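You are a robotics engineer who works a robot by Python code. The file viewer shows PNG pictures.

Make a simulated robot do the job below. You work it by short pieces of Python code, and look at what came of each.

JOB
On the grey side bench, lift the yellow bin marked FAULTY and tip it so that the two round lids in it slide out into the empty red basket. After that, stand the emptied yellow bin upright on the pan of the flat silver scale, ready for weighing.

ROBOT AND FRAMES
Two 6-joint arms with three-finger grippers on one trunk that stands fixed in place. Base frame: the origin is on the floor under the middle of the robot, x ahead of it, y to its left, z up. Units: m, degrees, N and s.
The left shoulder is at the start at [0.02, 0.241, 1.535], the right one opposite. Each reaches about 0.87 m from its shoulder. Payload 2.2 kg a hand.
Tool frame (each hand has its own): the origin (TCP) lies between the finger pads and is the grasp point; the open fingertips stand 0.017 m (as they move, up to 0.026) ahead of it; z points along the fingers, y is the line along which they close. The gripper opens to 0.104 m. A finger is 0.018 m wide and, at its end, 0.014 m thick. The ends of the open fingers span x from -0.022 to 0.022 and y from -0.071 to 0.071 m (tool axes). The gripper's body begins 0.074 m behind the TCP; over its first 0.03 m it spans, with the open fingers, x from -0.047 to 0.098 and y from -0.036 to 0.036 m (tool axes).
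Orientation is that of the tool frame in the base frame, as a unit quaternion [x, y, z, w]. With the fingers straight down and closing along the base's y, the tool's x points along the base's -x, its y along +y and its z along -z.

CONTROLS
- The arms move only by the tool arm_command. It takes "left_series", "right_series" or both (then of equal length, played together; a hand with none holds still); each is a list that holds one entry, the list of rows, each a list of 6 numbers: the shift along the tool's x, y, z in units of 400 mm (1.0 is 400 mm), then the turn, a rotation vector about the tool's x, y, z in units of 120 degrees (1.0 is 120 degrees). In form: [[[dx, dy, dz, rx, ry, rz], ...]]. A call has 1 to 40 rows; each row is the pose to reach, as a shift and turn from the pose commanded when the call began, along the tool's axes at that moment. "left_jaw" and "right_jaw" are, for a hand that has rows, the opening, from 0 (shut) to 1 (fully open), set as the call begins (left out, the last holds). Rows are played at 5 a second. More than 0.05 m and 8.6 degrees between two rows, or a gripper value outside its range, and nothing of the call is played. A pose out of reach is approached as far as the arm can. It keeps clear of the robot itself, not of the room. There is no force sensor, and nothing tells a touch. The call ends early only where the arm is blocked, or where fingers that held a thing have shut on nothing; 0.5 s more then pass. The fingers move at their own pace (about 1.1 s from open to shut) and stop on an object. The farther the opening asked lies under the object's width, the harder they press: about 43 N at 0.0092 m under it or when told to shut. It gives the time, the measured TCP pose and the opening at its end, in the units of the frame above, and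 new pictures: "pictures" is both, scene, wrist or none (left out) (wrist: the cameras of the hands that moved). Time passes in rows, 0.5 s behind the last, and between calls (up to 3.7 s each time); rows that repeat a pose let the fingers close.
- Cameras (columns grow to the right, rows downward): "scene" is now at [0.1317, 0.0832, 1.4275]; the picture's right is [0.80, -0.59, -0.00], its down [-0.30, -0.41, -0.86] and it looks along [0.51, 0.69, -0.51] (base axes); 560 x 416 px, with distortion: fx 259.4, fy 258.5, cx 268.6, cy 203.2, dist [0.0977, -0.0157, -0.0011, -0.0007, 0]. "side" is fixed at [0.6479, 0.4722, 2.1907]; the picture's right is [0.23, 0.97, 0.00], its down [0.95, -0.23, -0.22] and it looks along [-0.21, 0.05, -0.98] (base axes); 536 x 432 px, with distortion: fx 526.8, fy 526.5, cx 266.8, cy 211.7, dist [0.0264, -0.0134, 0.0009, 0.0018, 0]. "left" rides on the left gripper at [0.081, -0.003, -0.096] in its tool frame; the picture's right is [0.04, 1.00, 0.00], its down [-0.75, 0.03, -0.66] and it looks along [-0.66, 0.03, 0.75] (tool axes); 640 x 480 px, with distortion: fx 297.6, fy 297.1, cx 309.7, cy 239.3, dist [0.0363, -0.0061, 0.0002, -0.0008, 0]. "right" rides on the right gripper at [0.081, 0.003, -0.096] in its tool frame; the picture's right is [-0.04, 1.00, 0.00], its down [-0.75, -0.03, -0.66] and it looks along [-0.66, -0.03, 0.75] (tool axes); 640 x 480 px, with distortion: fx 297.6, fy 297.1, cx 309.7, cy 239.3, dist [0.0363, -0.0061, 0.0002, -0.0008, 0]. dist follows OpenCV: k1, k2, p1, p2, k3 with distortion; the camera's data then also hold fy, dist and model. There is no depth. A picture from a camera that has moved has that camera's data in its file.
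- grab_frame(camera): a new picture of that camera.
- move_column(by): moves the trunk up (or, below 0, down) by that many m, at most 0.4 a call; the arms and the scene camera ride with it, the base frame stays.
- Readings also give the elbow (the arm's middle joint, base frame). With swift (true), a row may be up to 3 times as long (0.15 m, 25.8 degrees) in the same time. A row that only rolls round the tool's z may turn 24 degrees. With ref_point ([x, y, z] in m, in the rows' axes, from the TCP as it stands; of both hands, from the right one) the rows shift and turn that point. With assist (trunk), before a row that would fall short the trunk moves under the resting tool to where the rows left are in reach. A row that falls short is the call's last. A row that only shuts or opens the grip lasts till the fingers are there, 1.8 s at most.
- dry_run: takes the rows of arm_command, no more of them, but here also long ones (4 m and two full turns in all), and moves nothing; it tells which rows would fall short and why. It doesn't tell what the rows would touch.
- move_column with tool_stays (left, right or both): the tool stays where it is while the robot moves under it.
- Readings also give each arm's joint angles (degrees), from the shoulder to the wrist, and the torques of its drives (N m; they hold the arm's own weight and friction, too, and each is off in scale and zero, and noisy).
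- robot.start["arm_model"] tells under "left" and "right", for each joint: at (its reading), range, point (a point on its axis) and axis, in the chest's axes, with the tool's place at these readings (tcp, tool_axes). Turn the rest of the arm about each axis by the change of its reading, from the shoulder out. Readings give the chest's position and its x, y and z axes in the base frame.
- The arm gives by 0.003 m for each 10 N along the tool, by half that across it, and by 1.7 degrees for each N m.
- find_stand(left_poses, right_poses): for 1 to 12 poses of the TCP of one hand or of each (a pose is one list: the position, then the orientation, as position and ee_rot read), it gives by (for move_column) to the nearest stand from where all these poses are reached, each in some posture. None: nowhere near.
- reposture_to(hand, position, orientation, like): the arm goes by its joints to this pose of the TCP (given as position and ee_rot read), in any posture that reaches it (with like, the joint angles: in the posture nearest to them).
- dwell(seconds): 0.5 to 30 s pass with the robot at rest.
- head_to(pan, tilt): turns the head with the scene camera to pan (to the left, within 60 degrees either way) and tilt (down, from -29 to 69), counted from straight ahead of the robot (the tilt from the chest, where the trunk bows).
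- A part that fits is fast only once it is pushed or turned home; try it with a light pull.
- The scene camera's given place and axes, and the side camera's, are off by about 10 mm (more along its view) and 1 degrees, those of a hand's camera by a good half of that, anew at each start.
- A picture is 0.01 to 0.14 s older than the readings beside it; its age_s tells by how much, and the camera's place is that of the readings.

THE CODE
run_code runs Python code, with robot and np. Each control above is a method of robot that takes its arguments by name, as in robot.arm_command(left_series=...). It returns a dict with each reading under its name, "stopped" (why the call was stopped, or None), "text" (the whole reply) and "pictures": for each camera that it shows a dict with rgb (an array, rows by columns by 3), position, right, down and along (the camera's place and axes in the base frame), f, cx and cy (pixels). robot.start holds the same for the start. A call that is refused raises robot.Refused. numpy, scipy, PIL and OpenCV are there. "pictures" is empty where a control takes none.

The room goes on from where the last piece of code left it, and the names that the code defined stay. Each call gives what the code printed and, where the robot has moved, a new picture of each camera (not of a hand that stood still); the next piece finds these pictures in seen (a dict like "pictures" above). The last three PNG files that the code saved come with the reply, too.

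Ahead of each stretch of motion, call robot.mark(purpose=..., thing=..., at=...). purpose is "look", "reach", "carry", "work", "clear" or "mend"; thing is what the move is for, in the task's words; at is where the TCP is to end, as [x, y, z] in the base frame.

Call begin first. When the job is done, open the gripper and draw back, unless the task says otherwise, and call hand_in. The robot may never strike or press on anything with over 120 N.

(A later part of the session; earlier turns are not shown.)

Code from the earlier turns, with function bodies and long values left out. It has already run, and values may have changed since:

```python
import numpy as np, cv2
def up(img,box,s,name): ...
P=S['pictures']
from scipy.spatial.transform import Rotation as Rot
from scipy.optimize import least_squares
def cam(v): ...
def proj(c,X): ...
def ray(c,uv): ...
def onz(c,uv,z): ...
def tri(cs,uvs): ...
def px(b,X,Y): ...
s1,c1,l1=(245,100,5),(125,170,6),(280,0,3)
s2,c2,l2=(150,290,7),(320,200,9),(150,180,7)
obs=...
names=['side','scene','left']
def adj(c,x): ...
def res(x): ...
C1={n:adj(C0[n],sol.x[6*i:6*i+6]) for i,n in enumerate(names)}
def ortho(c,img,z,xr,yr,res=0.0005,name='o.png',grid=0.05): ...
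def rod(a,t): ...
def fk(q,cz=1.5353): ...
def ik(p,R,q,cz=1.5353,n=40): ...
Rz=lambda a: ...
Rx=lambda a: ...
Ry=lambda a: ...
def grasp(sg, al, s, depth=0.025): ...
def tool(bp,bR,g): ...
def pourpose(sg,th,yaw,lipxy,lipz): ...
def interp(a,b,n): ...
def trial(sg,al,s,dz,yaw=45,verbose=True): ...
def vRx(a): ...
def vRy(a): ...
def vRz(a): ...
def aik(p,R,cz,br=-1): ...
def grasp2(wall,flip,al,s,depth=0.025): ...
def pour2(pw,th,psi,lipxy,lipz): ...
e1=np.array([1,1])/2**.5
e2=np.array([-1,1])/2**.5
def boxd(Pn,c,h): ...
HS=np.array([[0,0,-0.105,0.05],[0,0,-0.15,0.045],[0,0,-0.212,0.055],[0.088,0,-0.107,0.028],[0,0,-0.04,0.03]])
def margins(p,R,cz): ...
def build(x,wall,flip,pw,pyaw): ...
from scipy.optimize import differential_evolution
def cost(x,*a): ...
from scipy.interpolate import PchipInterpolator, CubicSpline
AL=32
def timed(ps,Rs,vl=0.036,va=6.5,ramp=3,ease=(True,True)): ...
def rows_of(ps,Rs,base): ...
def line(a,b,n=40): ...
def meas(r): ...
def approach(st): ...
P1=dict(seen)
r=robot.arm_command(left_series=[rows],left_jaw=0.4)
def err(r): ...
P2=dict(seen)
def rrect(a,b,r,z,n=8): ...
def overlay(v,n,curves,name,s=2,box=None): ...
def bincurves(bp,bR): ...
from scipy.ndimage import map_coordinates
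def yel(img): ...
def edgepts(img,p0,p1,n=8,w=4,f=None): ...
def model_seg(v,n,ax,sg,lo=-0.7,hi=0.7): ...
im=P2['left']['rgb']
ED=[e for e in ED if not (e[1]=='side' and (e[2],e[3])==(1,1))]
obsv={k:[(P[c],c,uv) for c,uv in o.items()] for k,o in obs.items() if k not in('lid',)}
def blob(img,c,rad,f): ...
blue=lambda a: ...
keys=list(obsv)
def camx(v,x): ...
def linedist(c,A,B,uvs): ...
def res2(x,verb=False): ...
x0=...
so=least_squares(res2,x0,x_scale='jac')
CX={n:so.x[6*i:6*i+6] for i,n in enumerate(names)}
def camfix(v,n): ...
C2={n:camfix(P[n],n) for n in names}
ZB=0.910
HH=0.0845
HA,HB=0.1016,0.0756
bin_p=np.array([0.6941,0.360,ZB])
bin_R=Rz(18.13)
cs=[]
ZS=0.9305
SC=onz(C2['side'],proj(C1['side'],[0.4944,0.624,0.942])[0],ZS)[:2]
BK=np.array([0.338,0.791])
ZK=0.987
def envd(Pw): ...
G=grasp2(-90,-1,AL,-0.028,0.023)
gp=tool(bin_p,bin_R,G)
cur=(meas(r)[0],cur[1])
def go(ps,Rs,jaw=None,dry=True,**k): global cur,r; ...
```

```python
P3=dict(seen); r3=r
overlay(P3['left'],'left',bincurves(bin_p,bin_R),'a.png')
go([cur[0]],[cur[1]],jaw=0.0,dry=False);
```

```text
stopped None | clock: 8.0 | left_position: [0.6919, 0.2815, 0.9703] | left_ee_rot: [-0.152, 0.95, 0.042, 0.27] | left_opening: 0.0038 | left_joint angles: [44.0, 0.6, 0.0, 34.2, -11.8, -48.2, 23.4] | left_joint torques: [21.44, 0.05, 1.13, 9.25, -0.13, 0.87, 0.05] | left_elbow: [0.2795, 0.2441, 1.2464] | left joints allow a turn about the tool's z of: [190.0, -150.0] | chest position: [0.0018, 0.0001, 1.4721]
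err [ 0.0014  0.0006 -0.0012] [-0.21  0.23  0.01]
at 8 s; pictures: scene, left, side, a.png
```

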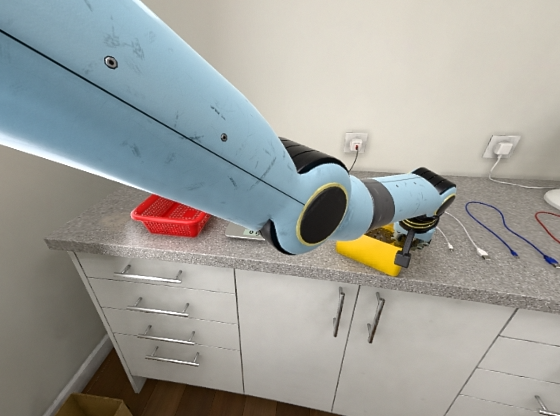

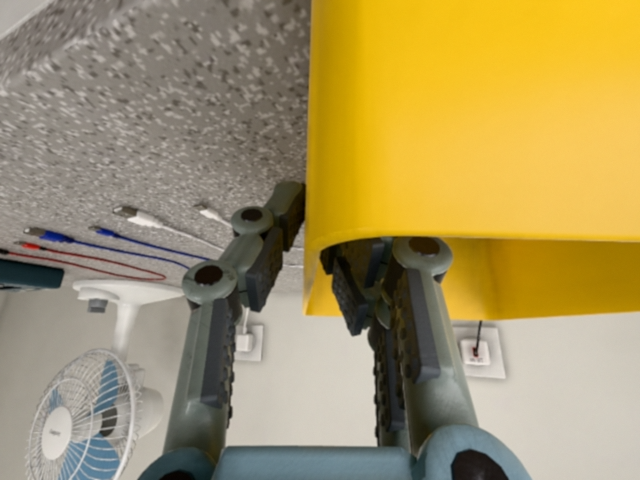

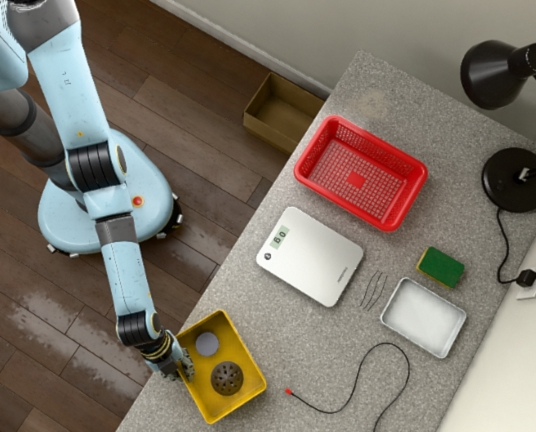

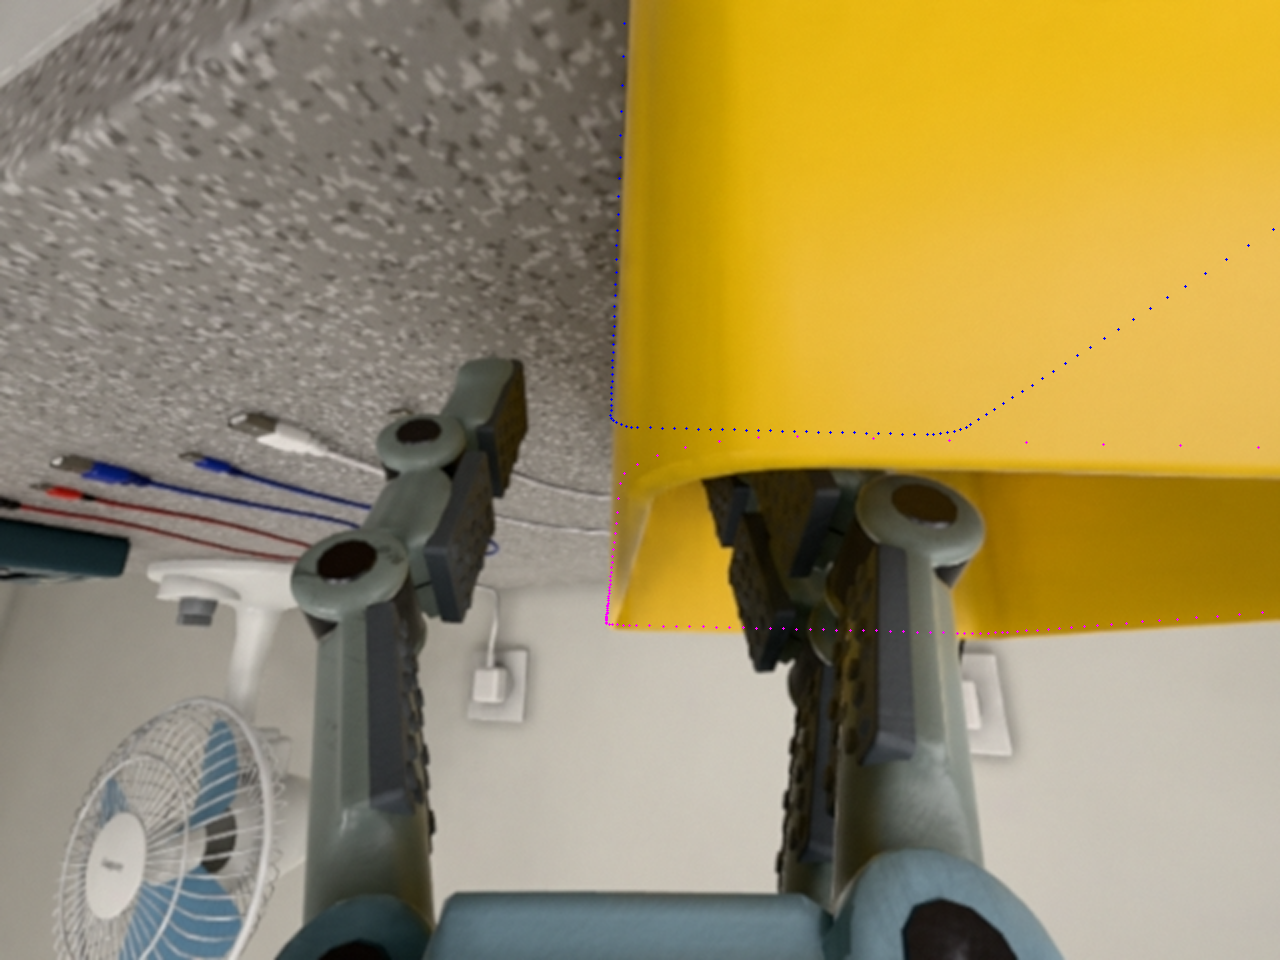

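```python
P4=dict(seen); r4=r
robot.mark(purpose='carry',thing='yellow bin marked FAULTY, to the red basket',at=[0.23,0.75,1.08])
tgt=(cur[0]+[-0.012,0.004,0.06],cur[1])
go(*timed(*line(cur,tgt),vl=0.018,ramp=2));
```

```text
stopped None | clock: 9.8 | left_position: [0.6791, 0.2856, 1.0336] | left_ee_rot: [-0.151, 0.95, 0.041, 0.27] | left_opening: 0.0038 | left_joint angles: [37.7, 1.1, 0.0, 56.8, -9.1, -64.0, 19.4] | left_joint torques: [21.63, -0.32, 1.14, 9.69, -0.38, 1.07, 0.07] | left_elbow: [0.2552, 0.247, 1.2188] | left joints allow a turn about the tool's z of: [190.0, -150.0] | chest position: [0.0018, 0.0002, 1.4721]
err [0.0006 0.0007 0.0021] [-0.29  0.22 -0.13]
at 10 s; pictures: scene, left, side
```

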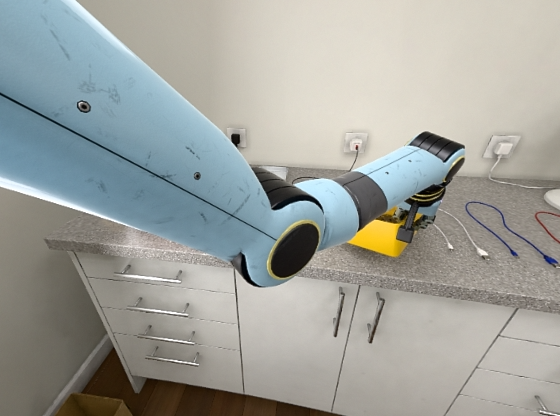

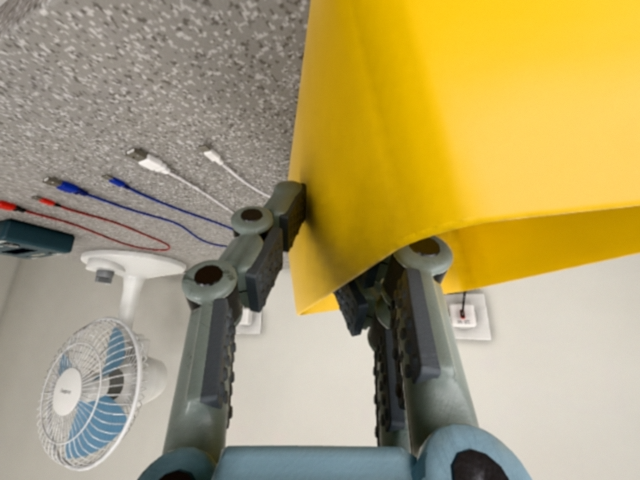

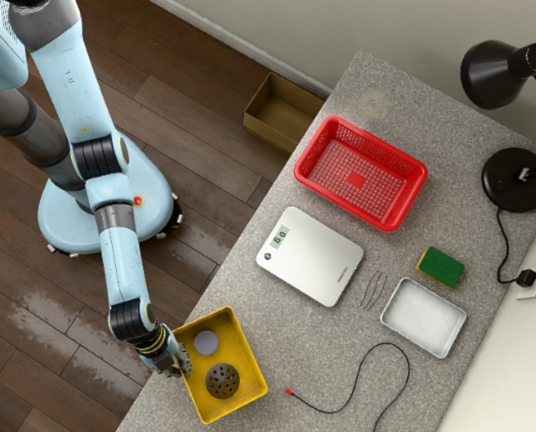

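```python
P5=dict(seen); r5=r
up(P5['side']['rgb'],(140,290,290,432),7,'a.png')
up(P5['left']['rgb'],(220,100,640,400),3,'b.png')
up(P5['scene']['rgb'],(330,170,450,280),8,'c.png')
```

```text
at 10 s; pictures: a.png, b.png, c.png
```

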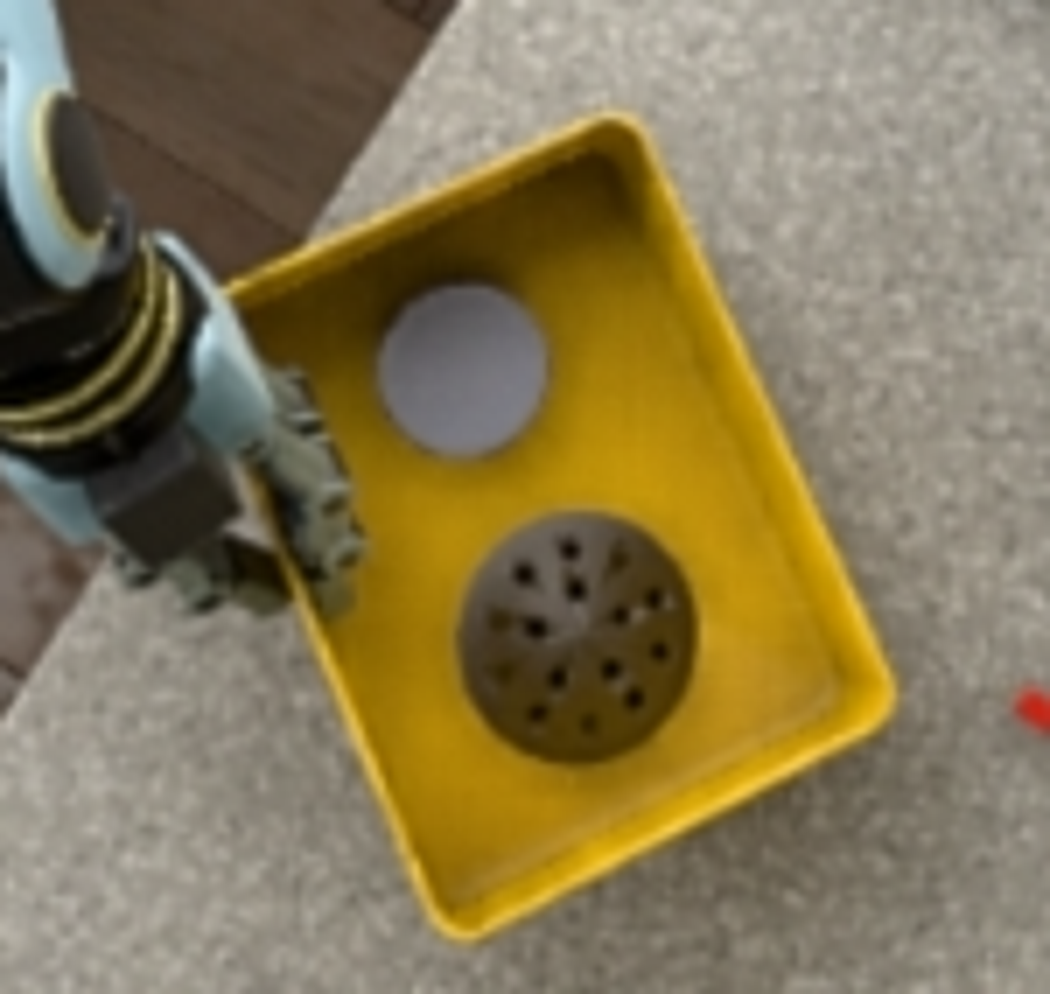

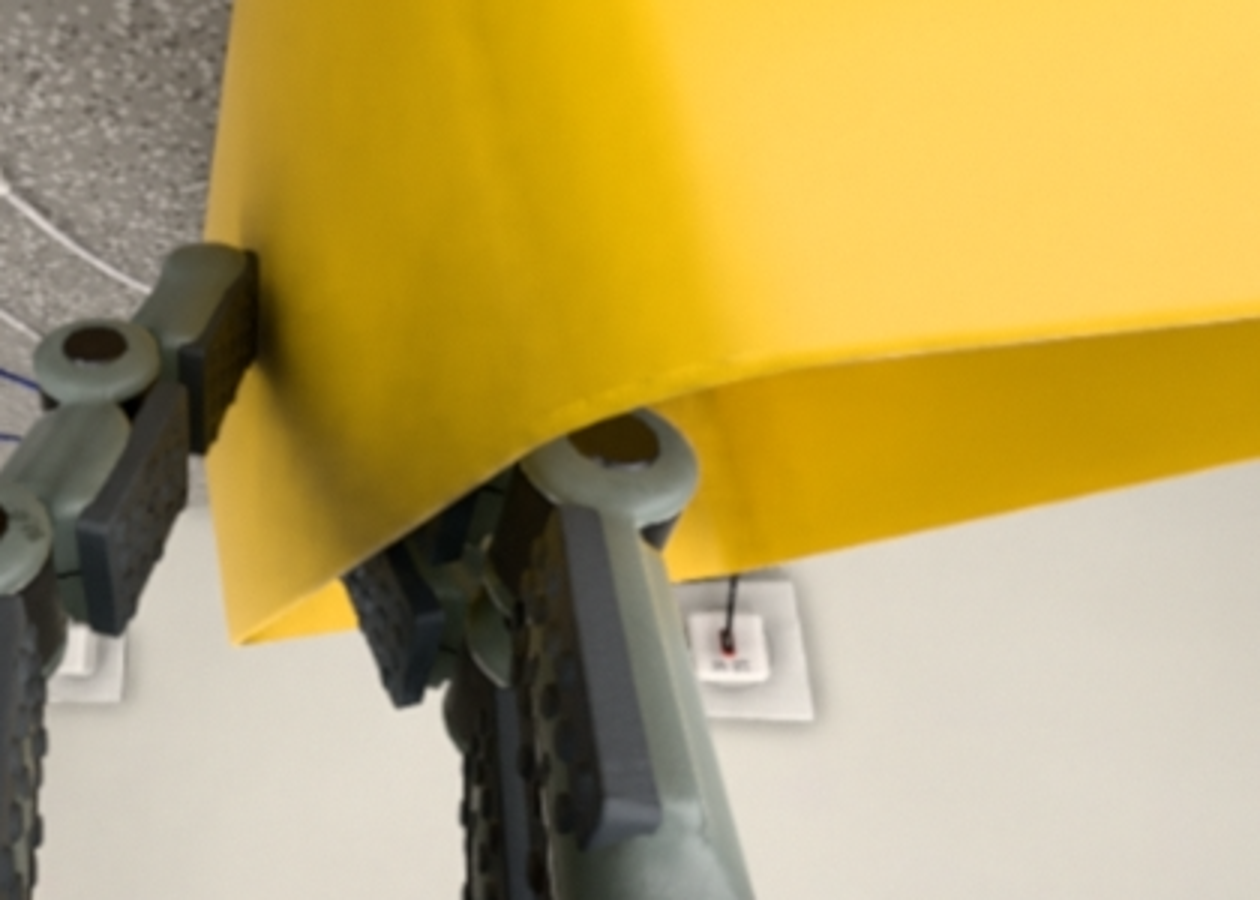

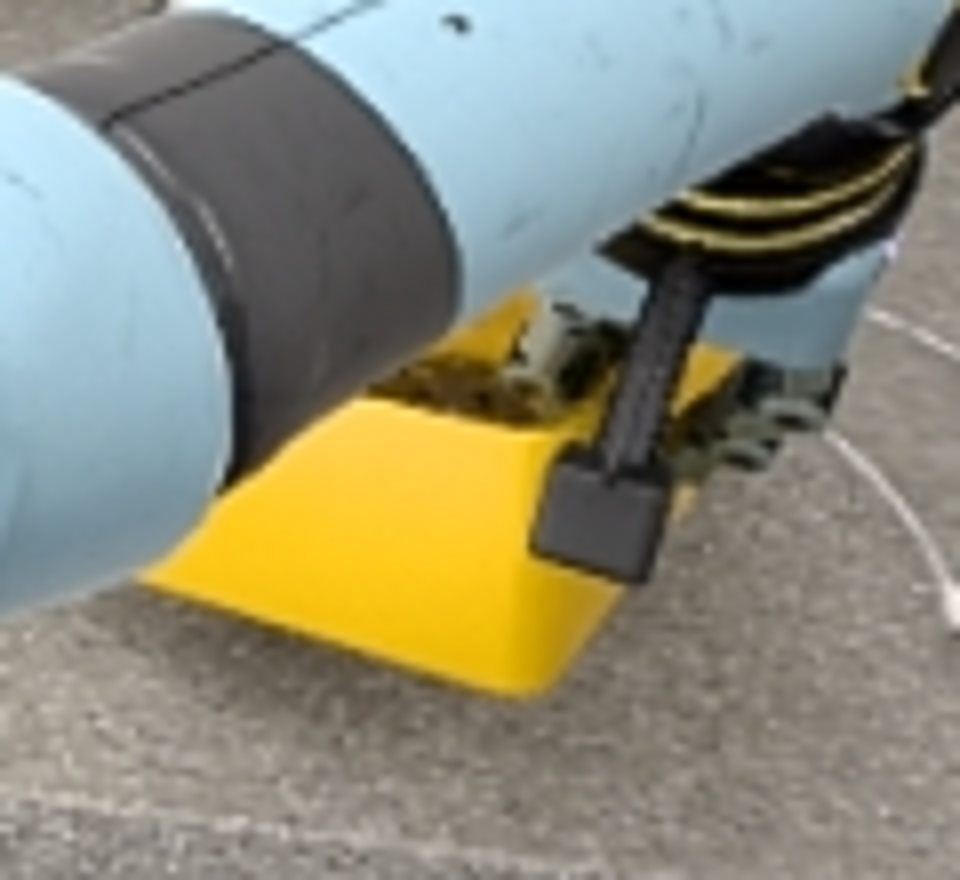

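```python
im3=P3['left']['rgb']; red=lambda im:im[...,0].astype(float)
ED+=[(P3['left'],'left',0,-1,0.0025,edgepts(im3,(510,236),(630,239),n=3,f=red(im3))),
     (P3['left'],'left',0,1,0,edgepts(im3,(320,315),(362,316),n=3)),
     (P3['left'],'left',1,1,0,edgepts(im3,(520,318),(630,310),n=3))]
so=least_squares(res2,so.x,x_scale='jac');print(so.cost,so.x[:18].reshape(3,6).round(4),so.x[18:24].round(4)); 
CX={n:so.x[6*i:6*i+6] for i,n in enumerate(names)}
XP={k:so.x[24+3*j:27+3*j] for j,k in enumerate(keys)}; print({k:v.round(4).tolist() for k,v in XP.items()})
HA,HB=so.x[22:24]; ZB=so.x[21]-HH; bin_p=np.r_[so.x[18:20],ZB]; bin_R=Rz(so.x[20])
def fitbin(E,bp,bR,verb=True):
    def f(x,vb=False):
        R=Rot.from_rotvec(x[3:]).as_matrix()@bR;p=bp+x[:3];o=[]
        for v,n,A,B,uvs,w in E:
            d=linedist(camfix(v,n),p+R@A,p+R@B,uvs);o+=list(d*w)
            if vb:print(n,d.round(1))
        return np.r_[o,x[:3]/0.1,x[3:]/1]
    s=least_squares(f,np.zeros(6));f(s.x,verb)
    return bp+s.x[:3],Rot.from_rotvec(s.x[3:]).as_matrix()@bR
def rim(ax,sg,ins=0,z=None):
    z=HH if z is None else z
    return (np.array([sg*(HA-ins),-HB,z]),np.array([sg*(HA-ins),HB,z])) if ax==0 else (np.array([-HA,sg*(HB-ins),z]),np.array([HA,sg*(HB-ins),z]))
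def EE(PP,n,e,box,a,b,f=None,k=4,w=3,wt=1):
    im=PP[n]['rgb']; return (PP[n],n,*e,edgepts(im,px(box,*a),px(box,*b),n=k,w=w,f=None if f is None else f(im)),wt)
bs,bl,bc=(140,290,7),(220,100,3),(330,170,8)
E=[EE(P5,'side',rim(0,-1),bs,(270,265),(560,125)),EE(P5,'side',rim(1,1),bs,(665,175),(875,640)),EE(P5,'side',rim(0,1),bs,(850,745),(520,922)),EE(P5,'side',rim(1,-1),bs,(320,660),(420,890)),
   EE(P5,'left',rim(0,-1,0.0025),bl,(850,360),(1230,320),red),EE(P5,'left',rim(1,1),bl,(800,558),(1230,465)),EE(P5,'left',rim(0,1),bl,(270,640),(340,631),k=2),
   EE(P5,'left',rim(1,-1,0.001),bl,(370,560),(490,478),k=3),
   EE(P5,'scene',rim(0,-1,0.002),bc,(390,402),(490,425),red,k=2,w=2)]
bp5,bR5=fitbin(E,bin_p+[-0.012,0.004,0.05],bin_R)
print(bp5,Rot.from_matrix(bR5).as_euler('ZYX',degrees=True))
m5=meas(r5); G5=(bR5.T@(m5[0]-bp5),bR5.T@m5[1])
m4=meas(r4); G4=(bin_R.T@(m4[0]-bin_p),bin_R.T@m4[1])
print(G4[0],G5[0],'tip',G4[0]+G4[1]@[0,0,0.015],G5[0]+G5[1]@[0,0,0.015],'rot in tool',np.degrees(Rot.from_matrix(G5[1].T@G4[1]).as_rotvec()))
print('lowest',bincurves(bp5,bR5)[1][:,2].min())
overlay(P5['left'],'left',bincurves(bp5,bR5),'a.png')
overlay(P5['scene'],'scene',bincurves(bp5,bR5),'c.png',8,(330,170,450,280))
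```

```text
15.033347182410807 [[ 0.0018 -0.0009 -0.0038  0.002   0.0082 -0.0025]
 [ 0.0046  0.0017 -0.0066  0.0036 -0.0047 -0.0071]
 [ 0.0006  0.0013  0.0096  0.0048 -0.0052  0.0075]] [ 0.6932  0.3569 17.9986  0.9965  0.0999  0.0742]
{'tare': [0.4799, 0.528, 0.9311], 'd_nl': [0.4123, 0.5801, 0.9277], 'd_fl': [0.4279, 0.5955, 0.9298], 'd_fr': [0.4696, 0.5532, 0.9315], 'd_nr': [0.4536, 0.5369, 0.9284], 'bsq': [0.34, 0.7901, 0.9132], 'logo': [0.5652, 0.6906, 0.9303], 'A': [0.5811, 0.3957, 0.9967], 'B': [0.6253, 0.2601, 0.9963], 'C': [0.8069, 0.3199, 0.9962], 'D': [0.7637, 0.4542, 0.9957], 'plug': [0.7932, 0.5, 0.9156], 'blue1': [0.969, 0.0894, 0.9136], 'blue2': [0.9358, 0.1441, 0.9119]}
side [-0.1 -0.  -0.2 -0.5]
side [ 0.1 -0.3 -0.6 -0.8]
side [-0.   0.2  0.3  0.6]
side [0.9 0.6 0.4 0.4]
left [-0.4  0.   0.1  0.2]
left [0.  0.  0.1 0.1]
left [-0.2  0. ]
left [-0.4 -0.2  0.2]
scene [0.1 0.3]
[0.69229814 0.35245734 0.96072585] [ 11.15731337  -0.58859477 -10.02066477]
[-0.02456327 -0.07134941  0.05829968] [-0.02513583 -0.0748041   0.06105139] tip [-0.01667879 -0.07135857  0.045539  ] [-0.0174363  -0.07168974  0.04856068] rot in tool [12.01830033  0.03277957  0.49315895]
lowest 0.9469122198039055
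at 10 s; pictures: a.png, c.png
```

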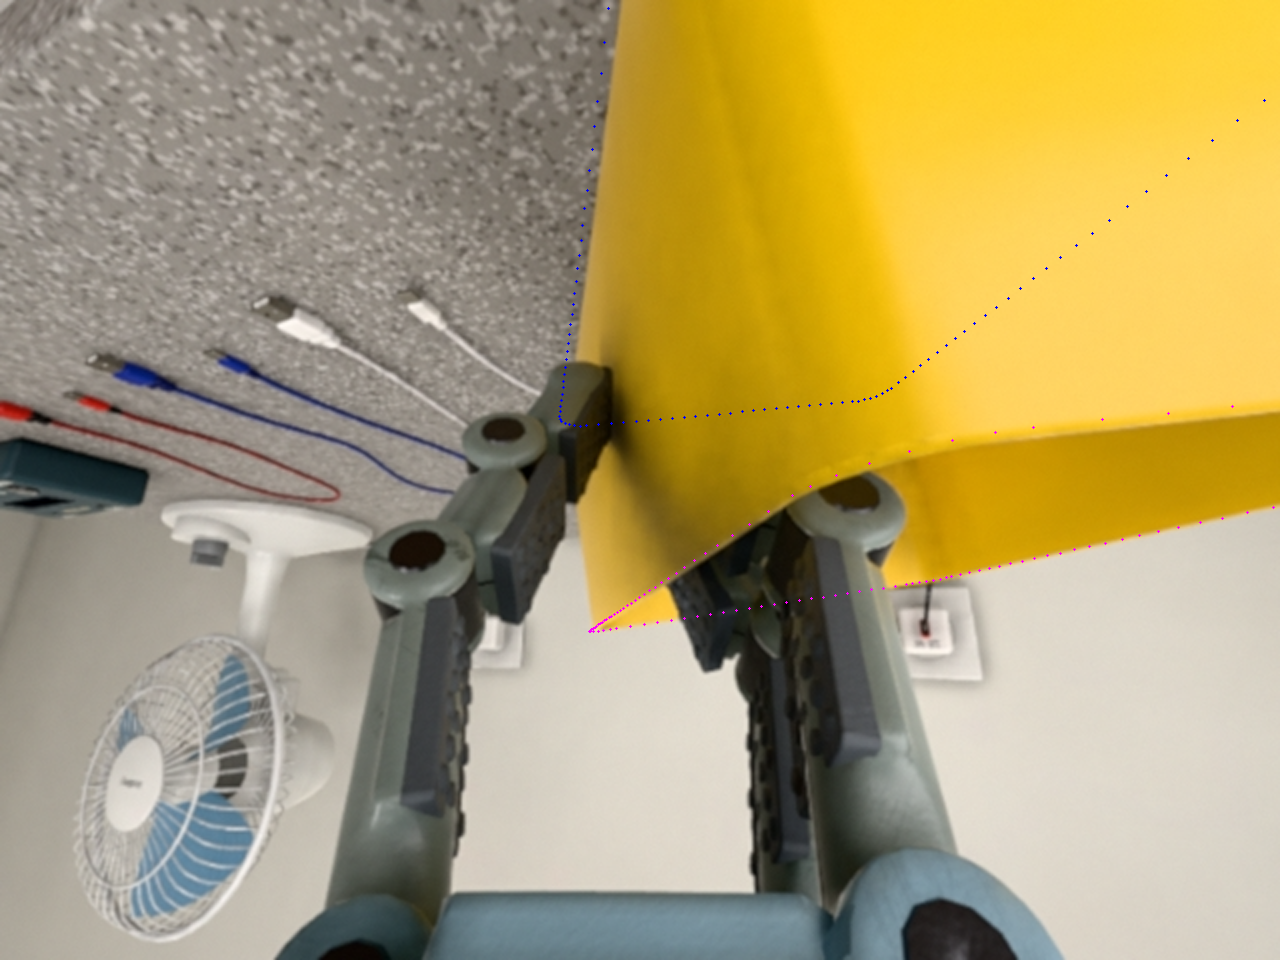

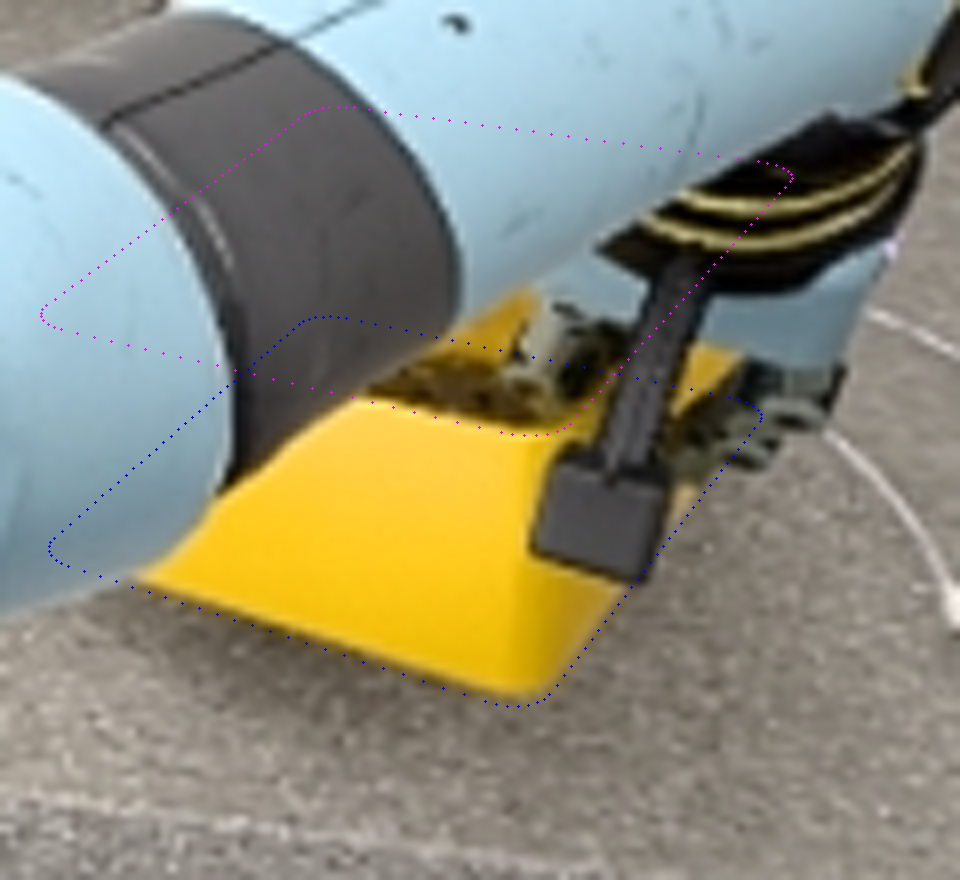

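```python
G=G5
C2={n:camfix(P[n],n) for n in names}
ZS=0.930
SC=onz(C2['side'],proj(C1['side'],[0.4944,0.624,0.942])[0],ZS)[:2];BK=np.array([0.340,0.789]);print(SC)
def binpts():
    return np.vstack([rrect(HA,HB,0.012,z)[::3] for z in (0,HH/2,HH)]+[np.array([[x,y,0] for x in np.linspace(-HA,HA,7) for y in np.linspace(-HB,HB,5)])])
BP=binpts()
def pourpath(th,psi0,psi1,lip1):
    th=np.asarray(th,float)
    f=1-(1-np.clip(th/105,0,1))**1.5
    psi=psi0+(psi1-psi0)*f
    lip=lip1+np.array([0.05,-0.03])*((1-np.clip(th/75,0,1))**2)[:,None]
    c=HH*np.cos(np.radians(th)); lz=ZK+0.016+0.5*(c+np.sqrt(c*c+0.015**2))
    bp,bR=pour2(0,th,psi,lip,lz)
    return bp,bR
def report(bp,bR,lab=None,g=None):
    g=G if g is None else g
    pp,RR=bp+bR@g[0],bR@g[1]
    m,q=margins(pp,RR,1.472); cl=envd(bp[:,None]+np.einsum('nij,kj->nki',bR,BP)).min(1)
    print(np.c_[np.arange(len(bp)) if lab is None else lab,q.round(0),pp.round(2),m[:,[0,1]].round(0),(2*m[:,6]).round(0),(cl*1000).round(0)])
th=np.array([0,15,30,45,60,75,90,105,120,135])
for psi0,psi1 in [(-10,-80),(-15,-92)]:
    dirv=Rz(psi1)[:2,0]; lip1=BK-0.028*dirv+0.008*e1; print(psi0,psi1,lip1)
    report(*pourpath(th,psi0,psi1,lip1),th)
```

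```text
[0.50243338 0.62594692]
-10 -80 [0.34079471 0.82223147]
[[   0.    -62.     90.     81.   -112.     -6.   -165.      0.25    0.74    1.06  121.    -71.     81.     17.  ]
 [  15.    -53.     90.     70.    131.    -23.    -68.      0.23    0.79    1.1    87.    -68.    116.     17.  ]
 [  30.    -41.     90.     62.    109.    -43.    -70.      0.22    0.83    1.12   67.    -48.     84.     17.  ]
 [  45.    -34.     90.     63.     88.    -52.    -71.      0.22    0.85    1.14   68.    -37.     55.      1.  ]
 [  60.    -33.     90.     70.     66.    -55.    -66.      0.24    0.86    1.14   88.    -36.     45.     11.  ]
 [  75.    -37.     90.     79.     44.    -59.    -55.      0.25    0.85    1.14  116.    -32.     70.     14.  ]
 [  90.    -43.     90.     86.     24.    -66.    -45.      0.26    0.83    1.14  139.    -11.    118.     23.  ]
 [ 105.    -29.     70.     89.     -6.    -79.    -58.      0.27    0.8     1.13  150.     36.    125.     18.  ]
 [ 120.    -19.     52.     85.    -37.    -84.    -68.      0.27    0.77    1.12  136.    124.     90.     17.  ]
 [ 135.    -11.     39.     74.    -65.    -83.    -67.      0.28    0.74    1.11  100.    243.     49.     17.  ]]
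-15 -92 [0.34663404 0.8226398 ]
[[   0.    -62.     90.     75.   -152.    -13.   -129.      0.26    0.75    1.06  101.    -56.     81.     17.  ]
 [  15.    -52.     90.     61.    145.    -32.    -89.      0.23    0.8     1.1    63.    -41.    103.     17.  ]
 [  30.    -40.     90.     52.    120.    -47.    -92.      0.23    0.85    1.12   43.    -18.     62.     15.  ]
 [  45.    -33.     90.     55.     97.    -50.    -92.      0.24    0.87    1.14   48.    -13.     22.      8.  ]
 [  60.    -33.     90.     65.     71.    -48.    -81.      0.25    0.87    1.14   73.    -26.     16.     13.  ]
 [  75.    -39.     90.     77.     42.    -49.    -62.      0.26    0.86    1.14  107.    -38.     48.     13.  ]
 [  90.    -47.     90.     85.     16.    -56.    -44.      0.27    0.84    1.14  136.    -31.     99.     23.  ]
 [ 105.    -54.     90.     90.     -2.    -68.    -33.      0.27    0.82    1.13  151.      1.    125.     18.  ]
 [ 120.    -31.     60.     87.    -36.    -75.    -56.      0.27    0.78    1.12  143.     78.     90.     17.  ]
 [ 135.    -21.     45.     78.    -65.    -76.    -57.      0.27    0.75    1.11  110.    189.     50.     17.  ]]
at 10 s; pictures: none, as the robot has not moved
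```

```python
a=np.linspace(0,2*np.pi,40)
lc=tri([C2['side'],C2['scene']],[(492,75),(124.5,113)]);print(lc)
LAMP=lc+np.c_[0.064*np.cos(a),0.064*np.sin(a),0*a]
overlay(P['side'],'side',[LAMP],'a.png',6,(430,20,536,130))
overlay(P1['scene'],'scene',[LAMP],'b.png',6,(70,30,180,130))
def envd(Pw):
    Pn=np.stack([Pw[...,:2]@e1,Pw[...,:2]@e2,Pw[...,2]],-1)
    a=boxd(Pn,np.array([BK@e1,BK@e2,0.9]),np.array([0.142,0.1,ZK-0.9]))
    b=boxd(Pn,np.array([0.63+0.4,-0.4,0.455]),np.array([0.4,1.04,0.455]))
    return np.minimum(a,b)
def lampd(Pw):
    d=np.stack([np.linalg.norm(Pw[...,:2]-lc[:2],axis=-1)-0.068,lc[2]-0.02-Pw[...,2]],-1)
    return np.linalg.norm(np.maximum(d,0),axis=-1)+np.minimum(d.max(-1),0)
KN=np.array([0,45,90,135.])
def pourpath(th,x):
    th=np.asarray(th,float)
    psi=PchipInterpolator(KN,x[0:4])(th); roll=PchipInterpolator(KN,x[4:8])(th)
    o1=PchipInterpolator(KN,[x[8],x[9],x[10],x[10]])(th); o2=PchipInterpolator(KN,[x[11],x[12],0.022,0.022])(th)
    R=vRz(np.radians(psi))@vRx(np.radians(roll))@vRy(np.radians(th))
    lip=np.array([HA,0,HH])
    c=HH*np.cos(np.radians(th)); lz=ZK+0.016+0.5*(c+np.sqrt(c*c+0.015**2))+HB*np.abs(np.sin(np.radians(roll)))+0.008*np.clip(1-th/60,0,1)
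    L=np.c_[BK+o1[:,None]*e1+o2[:,None]*e2,lz]
    return L-R@lip,R
th=np.arange(0,136,9.)
def cost2(x):
    bp,bR=pourpath(th,x);pp,RR=bp+bR@G[0],bR@G[1]
    m,q=margins(pp,RR,1.472)
    hp=pp[:,None]+np.einsum('nij,kj->nki',RR,HS[:,:3])
    ld=min(lampd(bp[:,None]+np.einsum('nij,kj->nki',bR,BP[::3])).min(),(lampd(hp)-HS[:,3]).min())
    pen=(np.maximum(0,np.array([25,30,15,20,20,15,18])-m)**2).max(0).sum()+max(0,(0.07-ld)*1000)**2
    return pen+0.01*(np.diff(q,axis=0)**2).sum()+0.02*(x[4:8]**2).sum()+((x[10]-0.025)/0.005)**2+0.004*((x[2:4]+100)**2).sum()+3000*(np.diff(pp,axis=0)**2).sum()
rr=differential_evolution(cost2,[(-40,20),(-90,0),(-110,-50),(-110,-60),(-10,0),(-10,0),(-6,0),(-6,0),(-0.02,0.12),(-0.02,0.1),(0.0,0.05),(-0.14,0.03),(-0.07,0.03)],maxiter=150,popsize=10,seed=0,tol=1e-4)
XPOUR=rr.x;print(rr.fun,rr.x.round(3));report(*pourpath(th,rr.x),th)
```

```text
[0.27598372 1.02465786 1.24505878]
1076.151561851707 [-26.559 -47.863 -64.296 -92.796  -2.84   -0.056  -0.009  -4.37    0.096   0.074   0.037  -0.065  -0.07 ]
[[  0.   -14.    74.    42.   124.   -55.   -88.     0.31   0.8    1.08  25.    37.    97.    25.  ]
 [  9.    -8.    75.    43.   109.   -61.   -85.     0.31   0.81   1.1   26.    33.   115.    24.  ]
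 [ 18.    -3.    75.    45.    94.   -65.   -82.     0.31   0.82   1.11  29.    31.   130.    23.  ]
 [ 27.     1.    75.    48.    81.   -69.   -80.     0.31   0.82   1.12  35.    32.   143.    21.  ]
 [ 36.     3.    74.    53.    69.   -73.   -78.     0.31   0.82   1.13  44.    34.   153.    20.  ]
 [ 45.     5.    73.    58.    57.   -77.   -77.     0.32   0.82   1.14  56.    38.   159.    19.  ]
 [ 54.     4.    72.    63.    48.   -79.   -75.     0.31   0.82   1.14  68.    40.   161.    18.  ]
 [ 63.    -2.    73.    68.    42.   -79.   -72.     0.3    0.82   1.14  83.    33.   160.    17.  ]
 [ 72.   -10.    75.    73.    36.   -79.   -68.     0.28   0.83   1.14  97.    26.   156.    18.  ]
 [ 81.   -15.    75.    77.    27.   -80.   -65.     0.27   0.83   1.14 109.    27.   148.    19.  ]
 [ 90.   -14.    70.    80.    13.   -83.   -66.     0.27   0.82   1.14 119.    42.   139.    23.  ]
 [ 99.   -13.    64.    83.    -3.   -85.   -69.     0.28   0.81   1.13 126.    65.   132.    19.  ]
 [108.   -14.    59.    84.   -17.   -85.   -71.     0.28   0.79   1.13 131.    88.   121.    18.  ]
 [117.   -17.    55.    84.   -31.   -82.   -71.     0.29   0.78   1.13 132.   111.   103.    18.  ]
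 [126.   -19.    51.    83.   -46.   -78.   -68.     0.29   0.77   1.13 127.   136.    83.    18.  ]
 [135.   -22.    48.    79.   -62.   -74.   -61.     0.28   0.76   1.12 113.   167.    61.    18.  ]]
at 10 s; pictures: a.png, b.png
```

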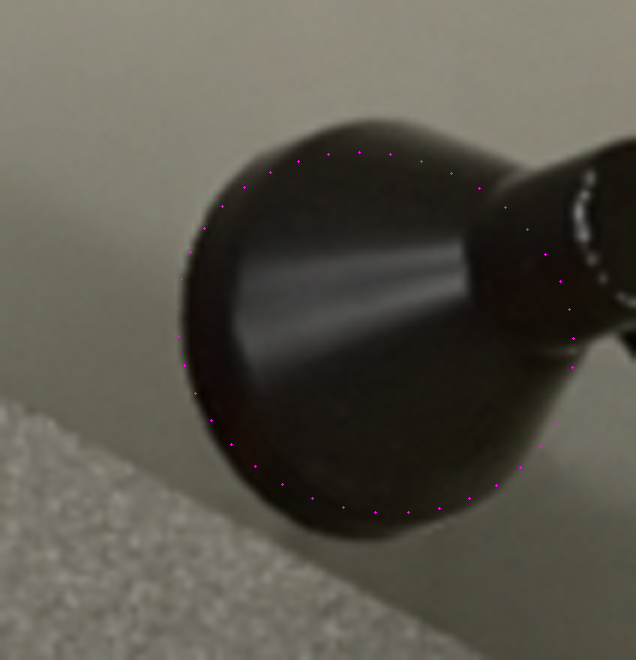

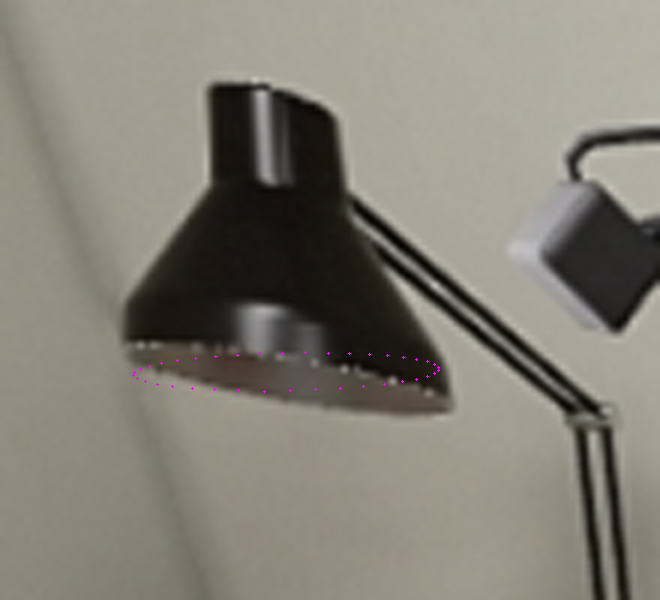

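```python
def lampcl(bp,bR):
    pp,RR=bp+bR@G[0],bR@G[1]; hp=pp[:,None]+np.einsum('nij,kj->nki',RR,HS[:,:3])
    print('lamp-bin',(1000*lampd(bp[:,None]+np.einsum('nij,kj->nki',bR,BP)).min(1)).round(0)); print('lamp-hand',(1000*(lampd(hp)-HS[:,3]).min(1)).round(0))
XPOUR=np.array([-24,-47,-68,-90, -2,-1,-1,-3, 0.09,0.072,0.034, -0.075,-0.06])
bp,bR=pourpath(th,XPOUR);lampcl(bp,bR);report(bp,bR,th)
def carry(a,b,n=60):
    t=np.linspace(0,1,n)[:,None]
    p=a[0]+(b[0]-a[0])*t; p[:,2]=a[0][2]+(b[0][2]-a[0][2])*(1-(1-t[:,0])**4)
    rv=Rot.from_matrix(b[1]@a[1].T).as_rotvec()
    ea=Rot.from_matrix(a[1]).as_euler('ZYX');eb=Rot.from_matrix(b[1]).as_euler('ZYX')
    f=np.c_[t,1-(1-t)**3,1-(1-t)**3]
    return p,Rot.from_euler('ZYX',ea+(eb-ea)*f).as_matrix()
def binof(c,g): R=c[1]@g[1].T; return c[0]-R@g[0],R
cb,cR=carry(binof(cur,G),(bp[0],bR[0]));report(cb[::5],cR[::5]);print(bp[0])
```

```text
lamp-bin [130. 101.  76.  58.  55.  59.  56.  44.  34.  37.  58.  89. 116. 136. 150. 157.]
lamp-hand [124. 110. 100.  82.  75.  76.  83.  93. 107. 126. 150. 168. 185. 203. 219. 235.]
[[  0.   -33.    81.    53.   143.   -42.   -87.     0.31   0.78   1.08  46.    13.    95.    25.  ]
 [  9.   -26.    82.    52.   125.   -50.   -81.     0.31   0.79   1.09  42.    12.   114.    24.  ]
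 [ 18.   -15.    80.    51.   104.   -59.   -77.     0.3    0.81   1.11  40.    16.   131.    23.  ]
 [ 27.    -5.    78.    51.    85.   -67.   -76.     0.3    0.81   1.12  41.    23.   145.    21.  ]
 [ 36.     2.    75.    53.    70.   -73.   -77.     0.31   0.82   1.13  45.    30.   155.    20.  ]
 [ 45.     5.    73.    56.    58.   -77.   -78.     0.31   0.82   1.14  52.    37.   161.    19.  ]
 [ 54.     4.    73.    61.    49.   -79.   -77.     0.31   0.83   1.14  63.    38.   164.    18.  ]
 [ 63.    -3.    75.    67.    44.   -78.   -75.     0.29   0.83   1.15  78.    29.   163.    17.  ]
 [ 72.   -13.    78.    73.    39.   -75.   -69.     0.28   0.83   1.15  95.    19.   158.    18.  ]
 [ 81.   -20.    79.    78.    31.   -75.   -64.     0.27   0.83   1.14 111.    16.   151.    19.  ]
 [ 90.   -20.    74.    82.    16.   -79.   -64.     0.27   0.82   1.14 124.    27.   142.    23.  ]
 [ 99.   -18.    68.    84.     0.   -82.   -67.     0.28   0.81   1.14 133.    48.   135.    20.  ]
 [108.   -18.    62.    86.   -15.   -83.   -69.     0.28   0.8    1.13 137.    73.   123.    18.  ]
 [117.   -19.    56.    85.   -31.   -82.   -69.     0.28   0.78   1.13 136.   103.   103.    18.  ]
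 [126.   -19.    50.    83.   -46.   -79.   -68.     0.28   0.77   1.13 128.   139.    81.    18.  ]
 [135.   -19.    46.    78.   -63.   -76.   -62.     0.28   0.76   1.12 111.   184.    58.    18.  ]]
[[  0.    38.     1.    56.   -10.   -64.    20.     0.68   0.28   1.03  52.   769.   125.    35.  ]
 [  1.    32.     6.    69.    -4.   -70.    13.     0.65   0.32   1.05  84.   628.   140.    54.  ]
 [  2.    26.    12.    78.     3.   -74.     9.     0.62   0.36   1.06 112.   501.   151.    69.  ]
 [  3.    21.    19.    85.    11.   -75.     6.     0.59   0.41   1.06 135.   388.   158.    80.  ]
 [  4.    16.    28.    90.    20.   -74.     4.     0.55   0.45   1.07 151.   289.   164.    88.  ]
 [  5.    10.    38.    92.    30.   -70.     4.     0.52   0.49   1.07 162.   203.   167.    92.  ]
 [  6.     3.    49.    93.    41.   -63.     2.     0.49   0.53   1.08 164.   131.   141.    46.  ]
 [  7.    -6.    60.    92.    53.   -53.    -1.     0.46   0.57   1.08 160.    74.   114.    22.  ]
 [  8.   -17.    72.    89.    68.   -39.    -7.     0.43   0.62   1.08 147.    31.   106.    24.  ]
 [  9.   -39.    90.    83.   105.   -18.   -28.     0.4    0.66   1.08 128.     4.    96.    24.  ]
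 [ 10.   -43.    90.    75.   134.   -20.   -60.     0.37   0.7    1.08 103.    -8.    95.    25.  ]
 [ 11.   -47.    90.    65.   158.   -28.   -87.     0.34   0.75   1.08  73.    -3.    95.    25.  ]]
[0.36420357 0.83754839 1.01430158]
at 10 s; pictures: none, as the robot has not moved
```

```python
CZ=1.532
def report(bp,bR,lab=None,g=None):
    g=G if g is None else g
    pp,RR=bp+bR@g[0],bR@g[1]
    m,q=margins(pp,RR,CZ); B=bp[:,None]+np.einsum('nij,kj->nki',bR,BP); hp=pp[:,None]+np.einsum('nij,kj->nki',RR,HS[:,:3])
    print(np.c_[np.arange(len(bp)) if lab is None else lab,q.round(0),pp.round(2),m[:,[0,1]].round(0),(2*m[:,6]).round(0),(envd(B).min(1)*1000).round(0),(lampd(B).min(1)*1000).round(0),(1000*(lampd(hp)-HS[:,3]).min(1)).round(0)])
def cost2(x):
    bp,bR=pourpath(th,x);pp,RR=bp+bR@G[0],bR@G[1]
    m,q=margins(pp,RR,CZ)
    hp=pp[:,None]+np.einsum('nij,kj->nki',RR,HS[:,:3])
    ld=min(lampd(bp[:,None]+np.einsum('nij,kj->nki',bR,BP)).min(),(lampd(hp)-HS[:,3]).min())
    pen=(np.maximum(0,np.array([25,40,15,20,20,15,18])-m)**2).max(0).sum()+max(0,(0.06-ld)*1000)**2
    return pen+0.01*(np.diff(q,axis=0)**2).sum()+0.1*(np.diff(q,2,axis=0)**2).sum()+0.05*(x[4:8]**2).sum()+((x[10]-0.025)/0.005)**2+0.004*((x[2:4]+100)**2).sum()+3000*(np.diff(pp,axis=0)**2).sum()+100*np.linalg.norm(pp[0]-cur[0])
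rr=differential_evolution(cost2,[(-40,20),(-90,0),(-110,-50),(-110,-60),(-10,0),(-10,0),(-6,0),(-6,0),(-0.02,0.12),(-0.02,0.1),(0.0,0.05),(-0.16,0.03),(-0.06,0.03)],maxiter=150,popsize=10,seed=0,tol=1e-4)
XPOUR=rr.x;print(rr.fun,rr.x.round(3));bp,bR=pourpath(th,rr.x);report(bp,bR,th)
cb,cR=carry(binof((cur[0]+[0,0,0.06],cur[1]),G),(bp[0],bR[0]));report(cb[::5],cR[::5]);print(bp[0])
```

```text
483.0362168415265 [-15.043 -49.509 -71.975 -93.24   -1.863  -0.003  -0.051  -5.915   0.117   0.044   0.02   -0.053  -0.06 ]
[[  0.    -8.    65.    42.   110.   -46.   -76.     0.32   0.79   1.08  25.    82.    94.    25.   129.   127.  ]
 [  9.    -8.    69.    44.   102.   -52.   -76.     0.3    0.8    1.09  27.    63.   113.    24.   100.   115.  ]
 [ 18.    -8.    71.    46.    93.   -57.   -77.     0.29   0.8    1.11  32.    50.   129.    22.    74.   109.  ]
 [ 27.    -8.    73.    50.    84.   -60.   -77.     0.29   0.81   1.12  39.    42.   142.    21.    55.    97.  ]
 [ 36.    -8.    73.    55.    74.   -63.   -76.     0.29   0.81   1.13  49.    37.   152.    20.    52.    91.  ]
 [ 45.    -8.    73.    60.    62.   -66.   -74.     0.29   0.81   1.14  62.    37.   159.    19.    61.    93.  ]
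 [ 54.    -9.    72.    65.    52.   -68.   -73.     0.29   0.81   1.14  73.    39.   161.    18.    62.   100.  ]
 [ 63.   -12.    72.    69.    42.   -69.   -71.     0.28   0.82   1.14  85.    37.   160.    17.    49.   107.  ]
 [ 72.   -17.    72.    73.    33.   -68.   -67.     0.27   0.82   1.14  96.    37.   156.    18.    41.   118.  ]
 [ 81.   -19.    70.    76.    20.   -69.   -65.     0.26   0.82   1.14 105.    44.   148.    19.    44.   135.  ]
 [ 90.   -19.    65.    78.     5.   -72.   -65.     0.26   0.82   1.14 112.    64.   139.    23.    64.   157.  ]
 [ 99.   -18.    59.    80.   -10.   -74.   -66.     0.27   0.8    1.13 117.    93.   133.    19.    95.   174.  ]
 [108.   -18.    53.    80.   -25.   -74.   -66.     0.27   0.79   1.13 118.   125.   122.    18.   121.   190.  ]
 [117.   -18.    48.    78.   -41.   -73.   -66.     0.27   0.78   1.13 112.   163.   105.    18.   141.   207.  ]
 [126.   -18.    44.    75.   -56.   -71.   -63.     0.27   0.76   1.13 101.   207.    87.    18.   152.   223.  ]
 [135.   -17.    40.    68.   -73.   -70.   -57.     0.27   0.75   1.12  82.   258.    68.    18.   157.   237.  ]]
[[  0.    38.     1.    56.   -10.   -64.    20.     0.68   0.28   1.09  52.   769.   185.    95.   626.   706.  ]
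 [  1.    32.     6.    66.    -5.   -67.    14.     0.65   0.33   1.09  75.   651.   182.    96.   576.   659.  ]
 [  2.    26.    11.    73.     1.   -68.    10.     0.62   0.37   1.09  96.   541.   179.    97.   526.   610.  ]
 [  3.    21.    18.    78.     8.   -69.     8.     0.59   0.41   1.08 112.   440.   177.    98.   477.   560.  ]
 [  4.    16.    25.    82.    16.   -67.     5.     0.56   0.45   1.08 125.   349.   175.    99.   427.   509.  ]
 [  5.    10.    33.    84.    24.   -64.     4.     0.53   0.5    1.08 132.   269.   174.    88.   378.   458.  ]
 [  6.     5.    41.    84.    33.   -59.     1.     0.5    0.54   1.08 133.   201.   147.    42.   330.   406.  ]
 [  7.    -1.    49.    83.    44.   -52.    -2.     0.47   0.58   1.08 128.   146.   117.    24.   282.   355.  ]
 [  8.    -7.    57.    80.    56.   -44.    -9.     0.44   0.63   1.08 117.   103.   106.    24.   237.   303.  ]
 [  9.   -13.    63.    74.    71.   -38.   -21.     0.41   0.67   1.08 100.    75.    96.    25.   196.   253.  ]
 [ 10.   -16.    67.    67.    90.   -35.   -40.     0.37   0.71   1.08  77.    63.    94.    25.   160.   205.  ]
 [ 11.   -15.    67.    55.   105.   -38.   -60.     0.34   0.76   1.08  50.    66.    94.    25.   136.   160.  ]]
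[0.36309685 0.85759052 1.01411776]
at 10 s; pictures: none, as the robot has not moved
```

```python
XPOUR=np.array([-20,-49,-72,-91, -2,-1,-1,-4, 0.088,0.046,0.02, -0.075,-0.06])
bp,bR=pourpath(th,XPOUR);report(bp,bR,th)
cb,cR=carry(binof((cur[0]+[0,0,0.06],cur[1]),G),(bp[0],bR[0]));report(cb[::5],cR[::5])
m,q=margins(cb+cR@G[0],cR@G[1],CZ); assert m[:,1].min()>30
robot.mark(purpose='carry',thing='yellow bin marked FAULTY, to the red basket',at=(bp[0]+bR[0]@G[0]).round(3).tolist())
r=robot.move_column(by=0.06);print(r['stopped'],r['left_position'],r['left_opening'],r['chest position'])
assert r['left_position'][2]>1.085
cur=meas(r)
cb,cR=carry(binof(cur,G),(bp[0],bR[0]))
go(*timed(cb+cR@G[0],cR@G[1],vl=0.034,va=4,ramp=4));
```

```text
[[  0.   -18.    69.    50.   119.   -42.   -79.     0.31   0.77   1.08  39.    60.    95.    25.   132.   142.  ]
 [  9.   -16.    72.    50.   109.   -49.   -77.     0.3    0.78   1.09  39.    46.   114.    24.   102.   128.  ]
 [ 18.   -13.    73.    50.    97.   -56.   -76.     0.29   0.79   1.11  39.    41.   131.    22.    77.   119.  ]
 [ 27.    -9.    73.    52.    84.   -61.   -76.     0.29   0.8    1.12  42.    39.   145.    21.    59.   100.  ]
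 [ 36.    -6.    73.    55.    72.   -65.   -76.     0.29   0.81   1.13  49.    40.   155.    20.    56.    92.  ]
 [ 45.    -4.    72.    59.    60.   -69.   -75.     0.29   0.81   1.14  58.    43.   161.    19.    61.    91.  ]
 [ 54.    -5.    71.    63.    50.   -71.   -75.     0.29   0.81   1.14  68.    44.   164.    18.    60.    95.  ]
 [ 63.   -10.    71.    68.    42.   -70.   -73.     0.28   0.82   1.15  80.    42.   163.    17.    46.   102.  ]
 [ 72.   -15.    71.    72.    32.   -70.   -70.     0.27   0.83   1.15  92.    40.   158.    18.    39.   114.  ]
 [ 81.   -18.    69.    75.    21.   -70.   -67.     0.26   0.83   1.14 103.    46.   151.    19.    43.   132.  ]
 [ 90.   -18.    65.    78.     6.   -72.   -66.     0.26   0.82   1.14 111.    65.   142.    23.    64.   155.  ]
 [ 99.   -18.    59.    80.   -10.   -74.   -67.     0.27   0.8    1.14 117.    93.   135.    20.    95.   173.  ]
 [108.   -17.    53.    80.   -25.   -75.   -67.     0.27   0.79   1.14 117.   127.   123.    18.   121.   190.  ]
 [117.   -17.    48.    78.   -41.   -74.   -66.     0.27   0.78   1.13 111.   168.   105.    18.   142.   208.  ]
 [126.   -16.    42.    74.   -57.   -72.   -62.     0.27   0.76   1.13  98.   219.    84.    18.   155.   226.  ]
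 [135.   -15.    38.    66.   -73.   -72.   -56.     0.27   0.75   1.12  77.   278.    63.    18.   162.   242.  ]]
[[  0.    38.     1.    56.   -10.   -64.    20.     0.68   0.28   1.09  52.   769.   185.    95.   626.   706.  ]
 [  1.    31.     5.    66.    -5.   -67.    14.     0.65   0.32   1.09  76.   650.   182.    96.   578.   660.  ]
 [  2.    26.    11.    74.     1.   -69.    10.     0.62   0.36   1.09  98.   539.   179.    97.   529.   612.  ]
 [  3.    20.    17.    79.     8.   -69.     7.     0.59   0.4    1.08 116.   437.   177.    98.   481.   563.  ]
 [  4.    15.    25.    84.    16.   -67.     4.     0.55   0.44   1.08 130.   345.   175.    99.   433.   513.  ]
 [  5.     9.    33.    86.    25.   -64.     2.     0.52   0.48   1.08 138.   264.   174.    95.   386.   463.  ]
 [  6.     3.    41.    87.    34.   -59.     0.     0.49   0.53   1.08 141.   194.   150.    49.   339.   412.  ]
 [  7.    -3.    50.    86.    45.   -52.    -4.     0.46   0.57   1.08 137.   137.   120.    24.   293.   362.  ]
 [  8.   -10.    58.    83.    57.   -43.   -10.     0.43   0.61   1.08 128.    93.   108.    24.   249.   312.  ]
 [  9.   -17.    65.    78.    74.   -35.   -23.     0.4    0.65   1.08 112.    63.    97.    25.   208.   264.  ]
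 [ 10.   -22.    69.    71.    95.   -32.   -43.     0.37   0.69   1.08  90.    48.    95.    25.   172.   217.  ]
 [ 11.   -23.    70.    61.   113.   -35.   -65.     0.34   0.74   1.08  63.    48.    95.    25.   144.   173.  ]]
None [0.6791, 0.285, 1.091] 0.0038 [0.0016, -0.0009, 1.5351]
stopped None | clock: 15.8 | left_position: [0.3106, 0.7691, 1.0809] | left_ee_rot: [0.126, 0.951, 0.038, 0.28] | left_opening: 0.0038 | left_joint angles: [-20.4, 69.4, 0.0, 51.7, 120.8, -40.4, -78.3] | left_joint torques: [4.07, 20.11, 1.27, 0.6, 0.83, 0.7, 0.04] | left_elbow: [0.0056, 0.5596, 1.4123] | left joints allow a turn about the tool's z of: [90.0, -250.0] | chest position: [0.0008, 0.0005, 1.5351]
err [-0.0013 -0.0008  0.003 ] [0.42 0.09 0.37]
at 16 s; pictures: scene, right, left, side
```

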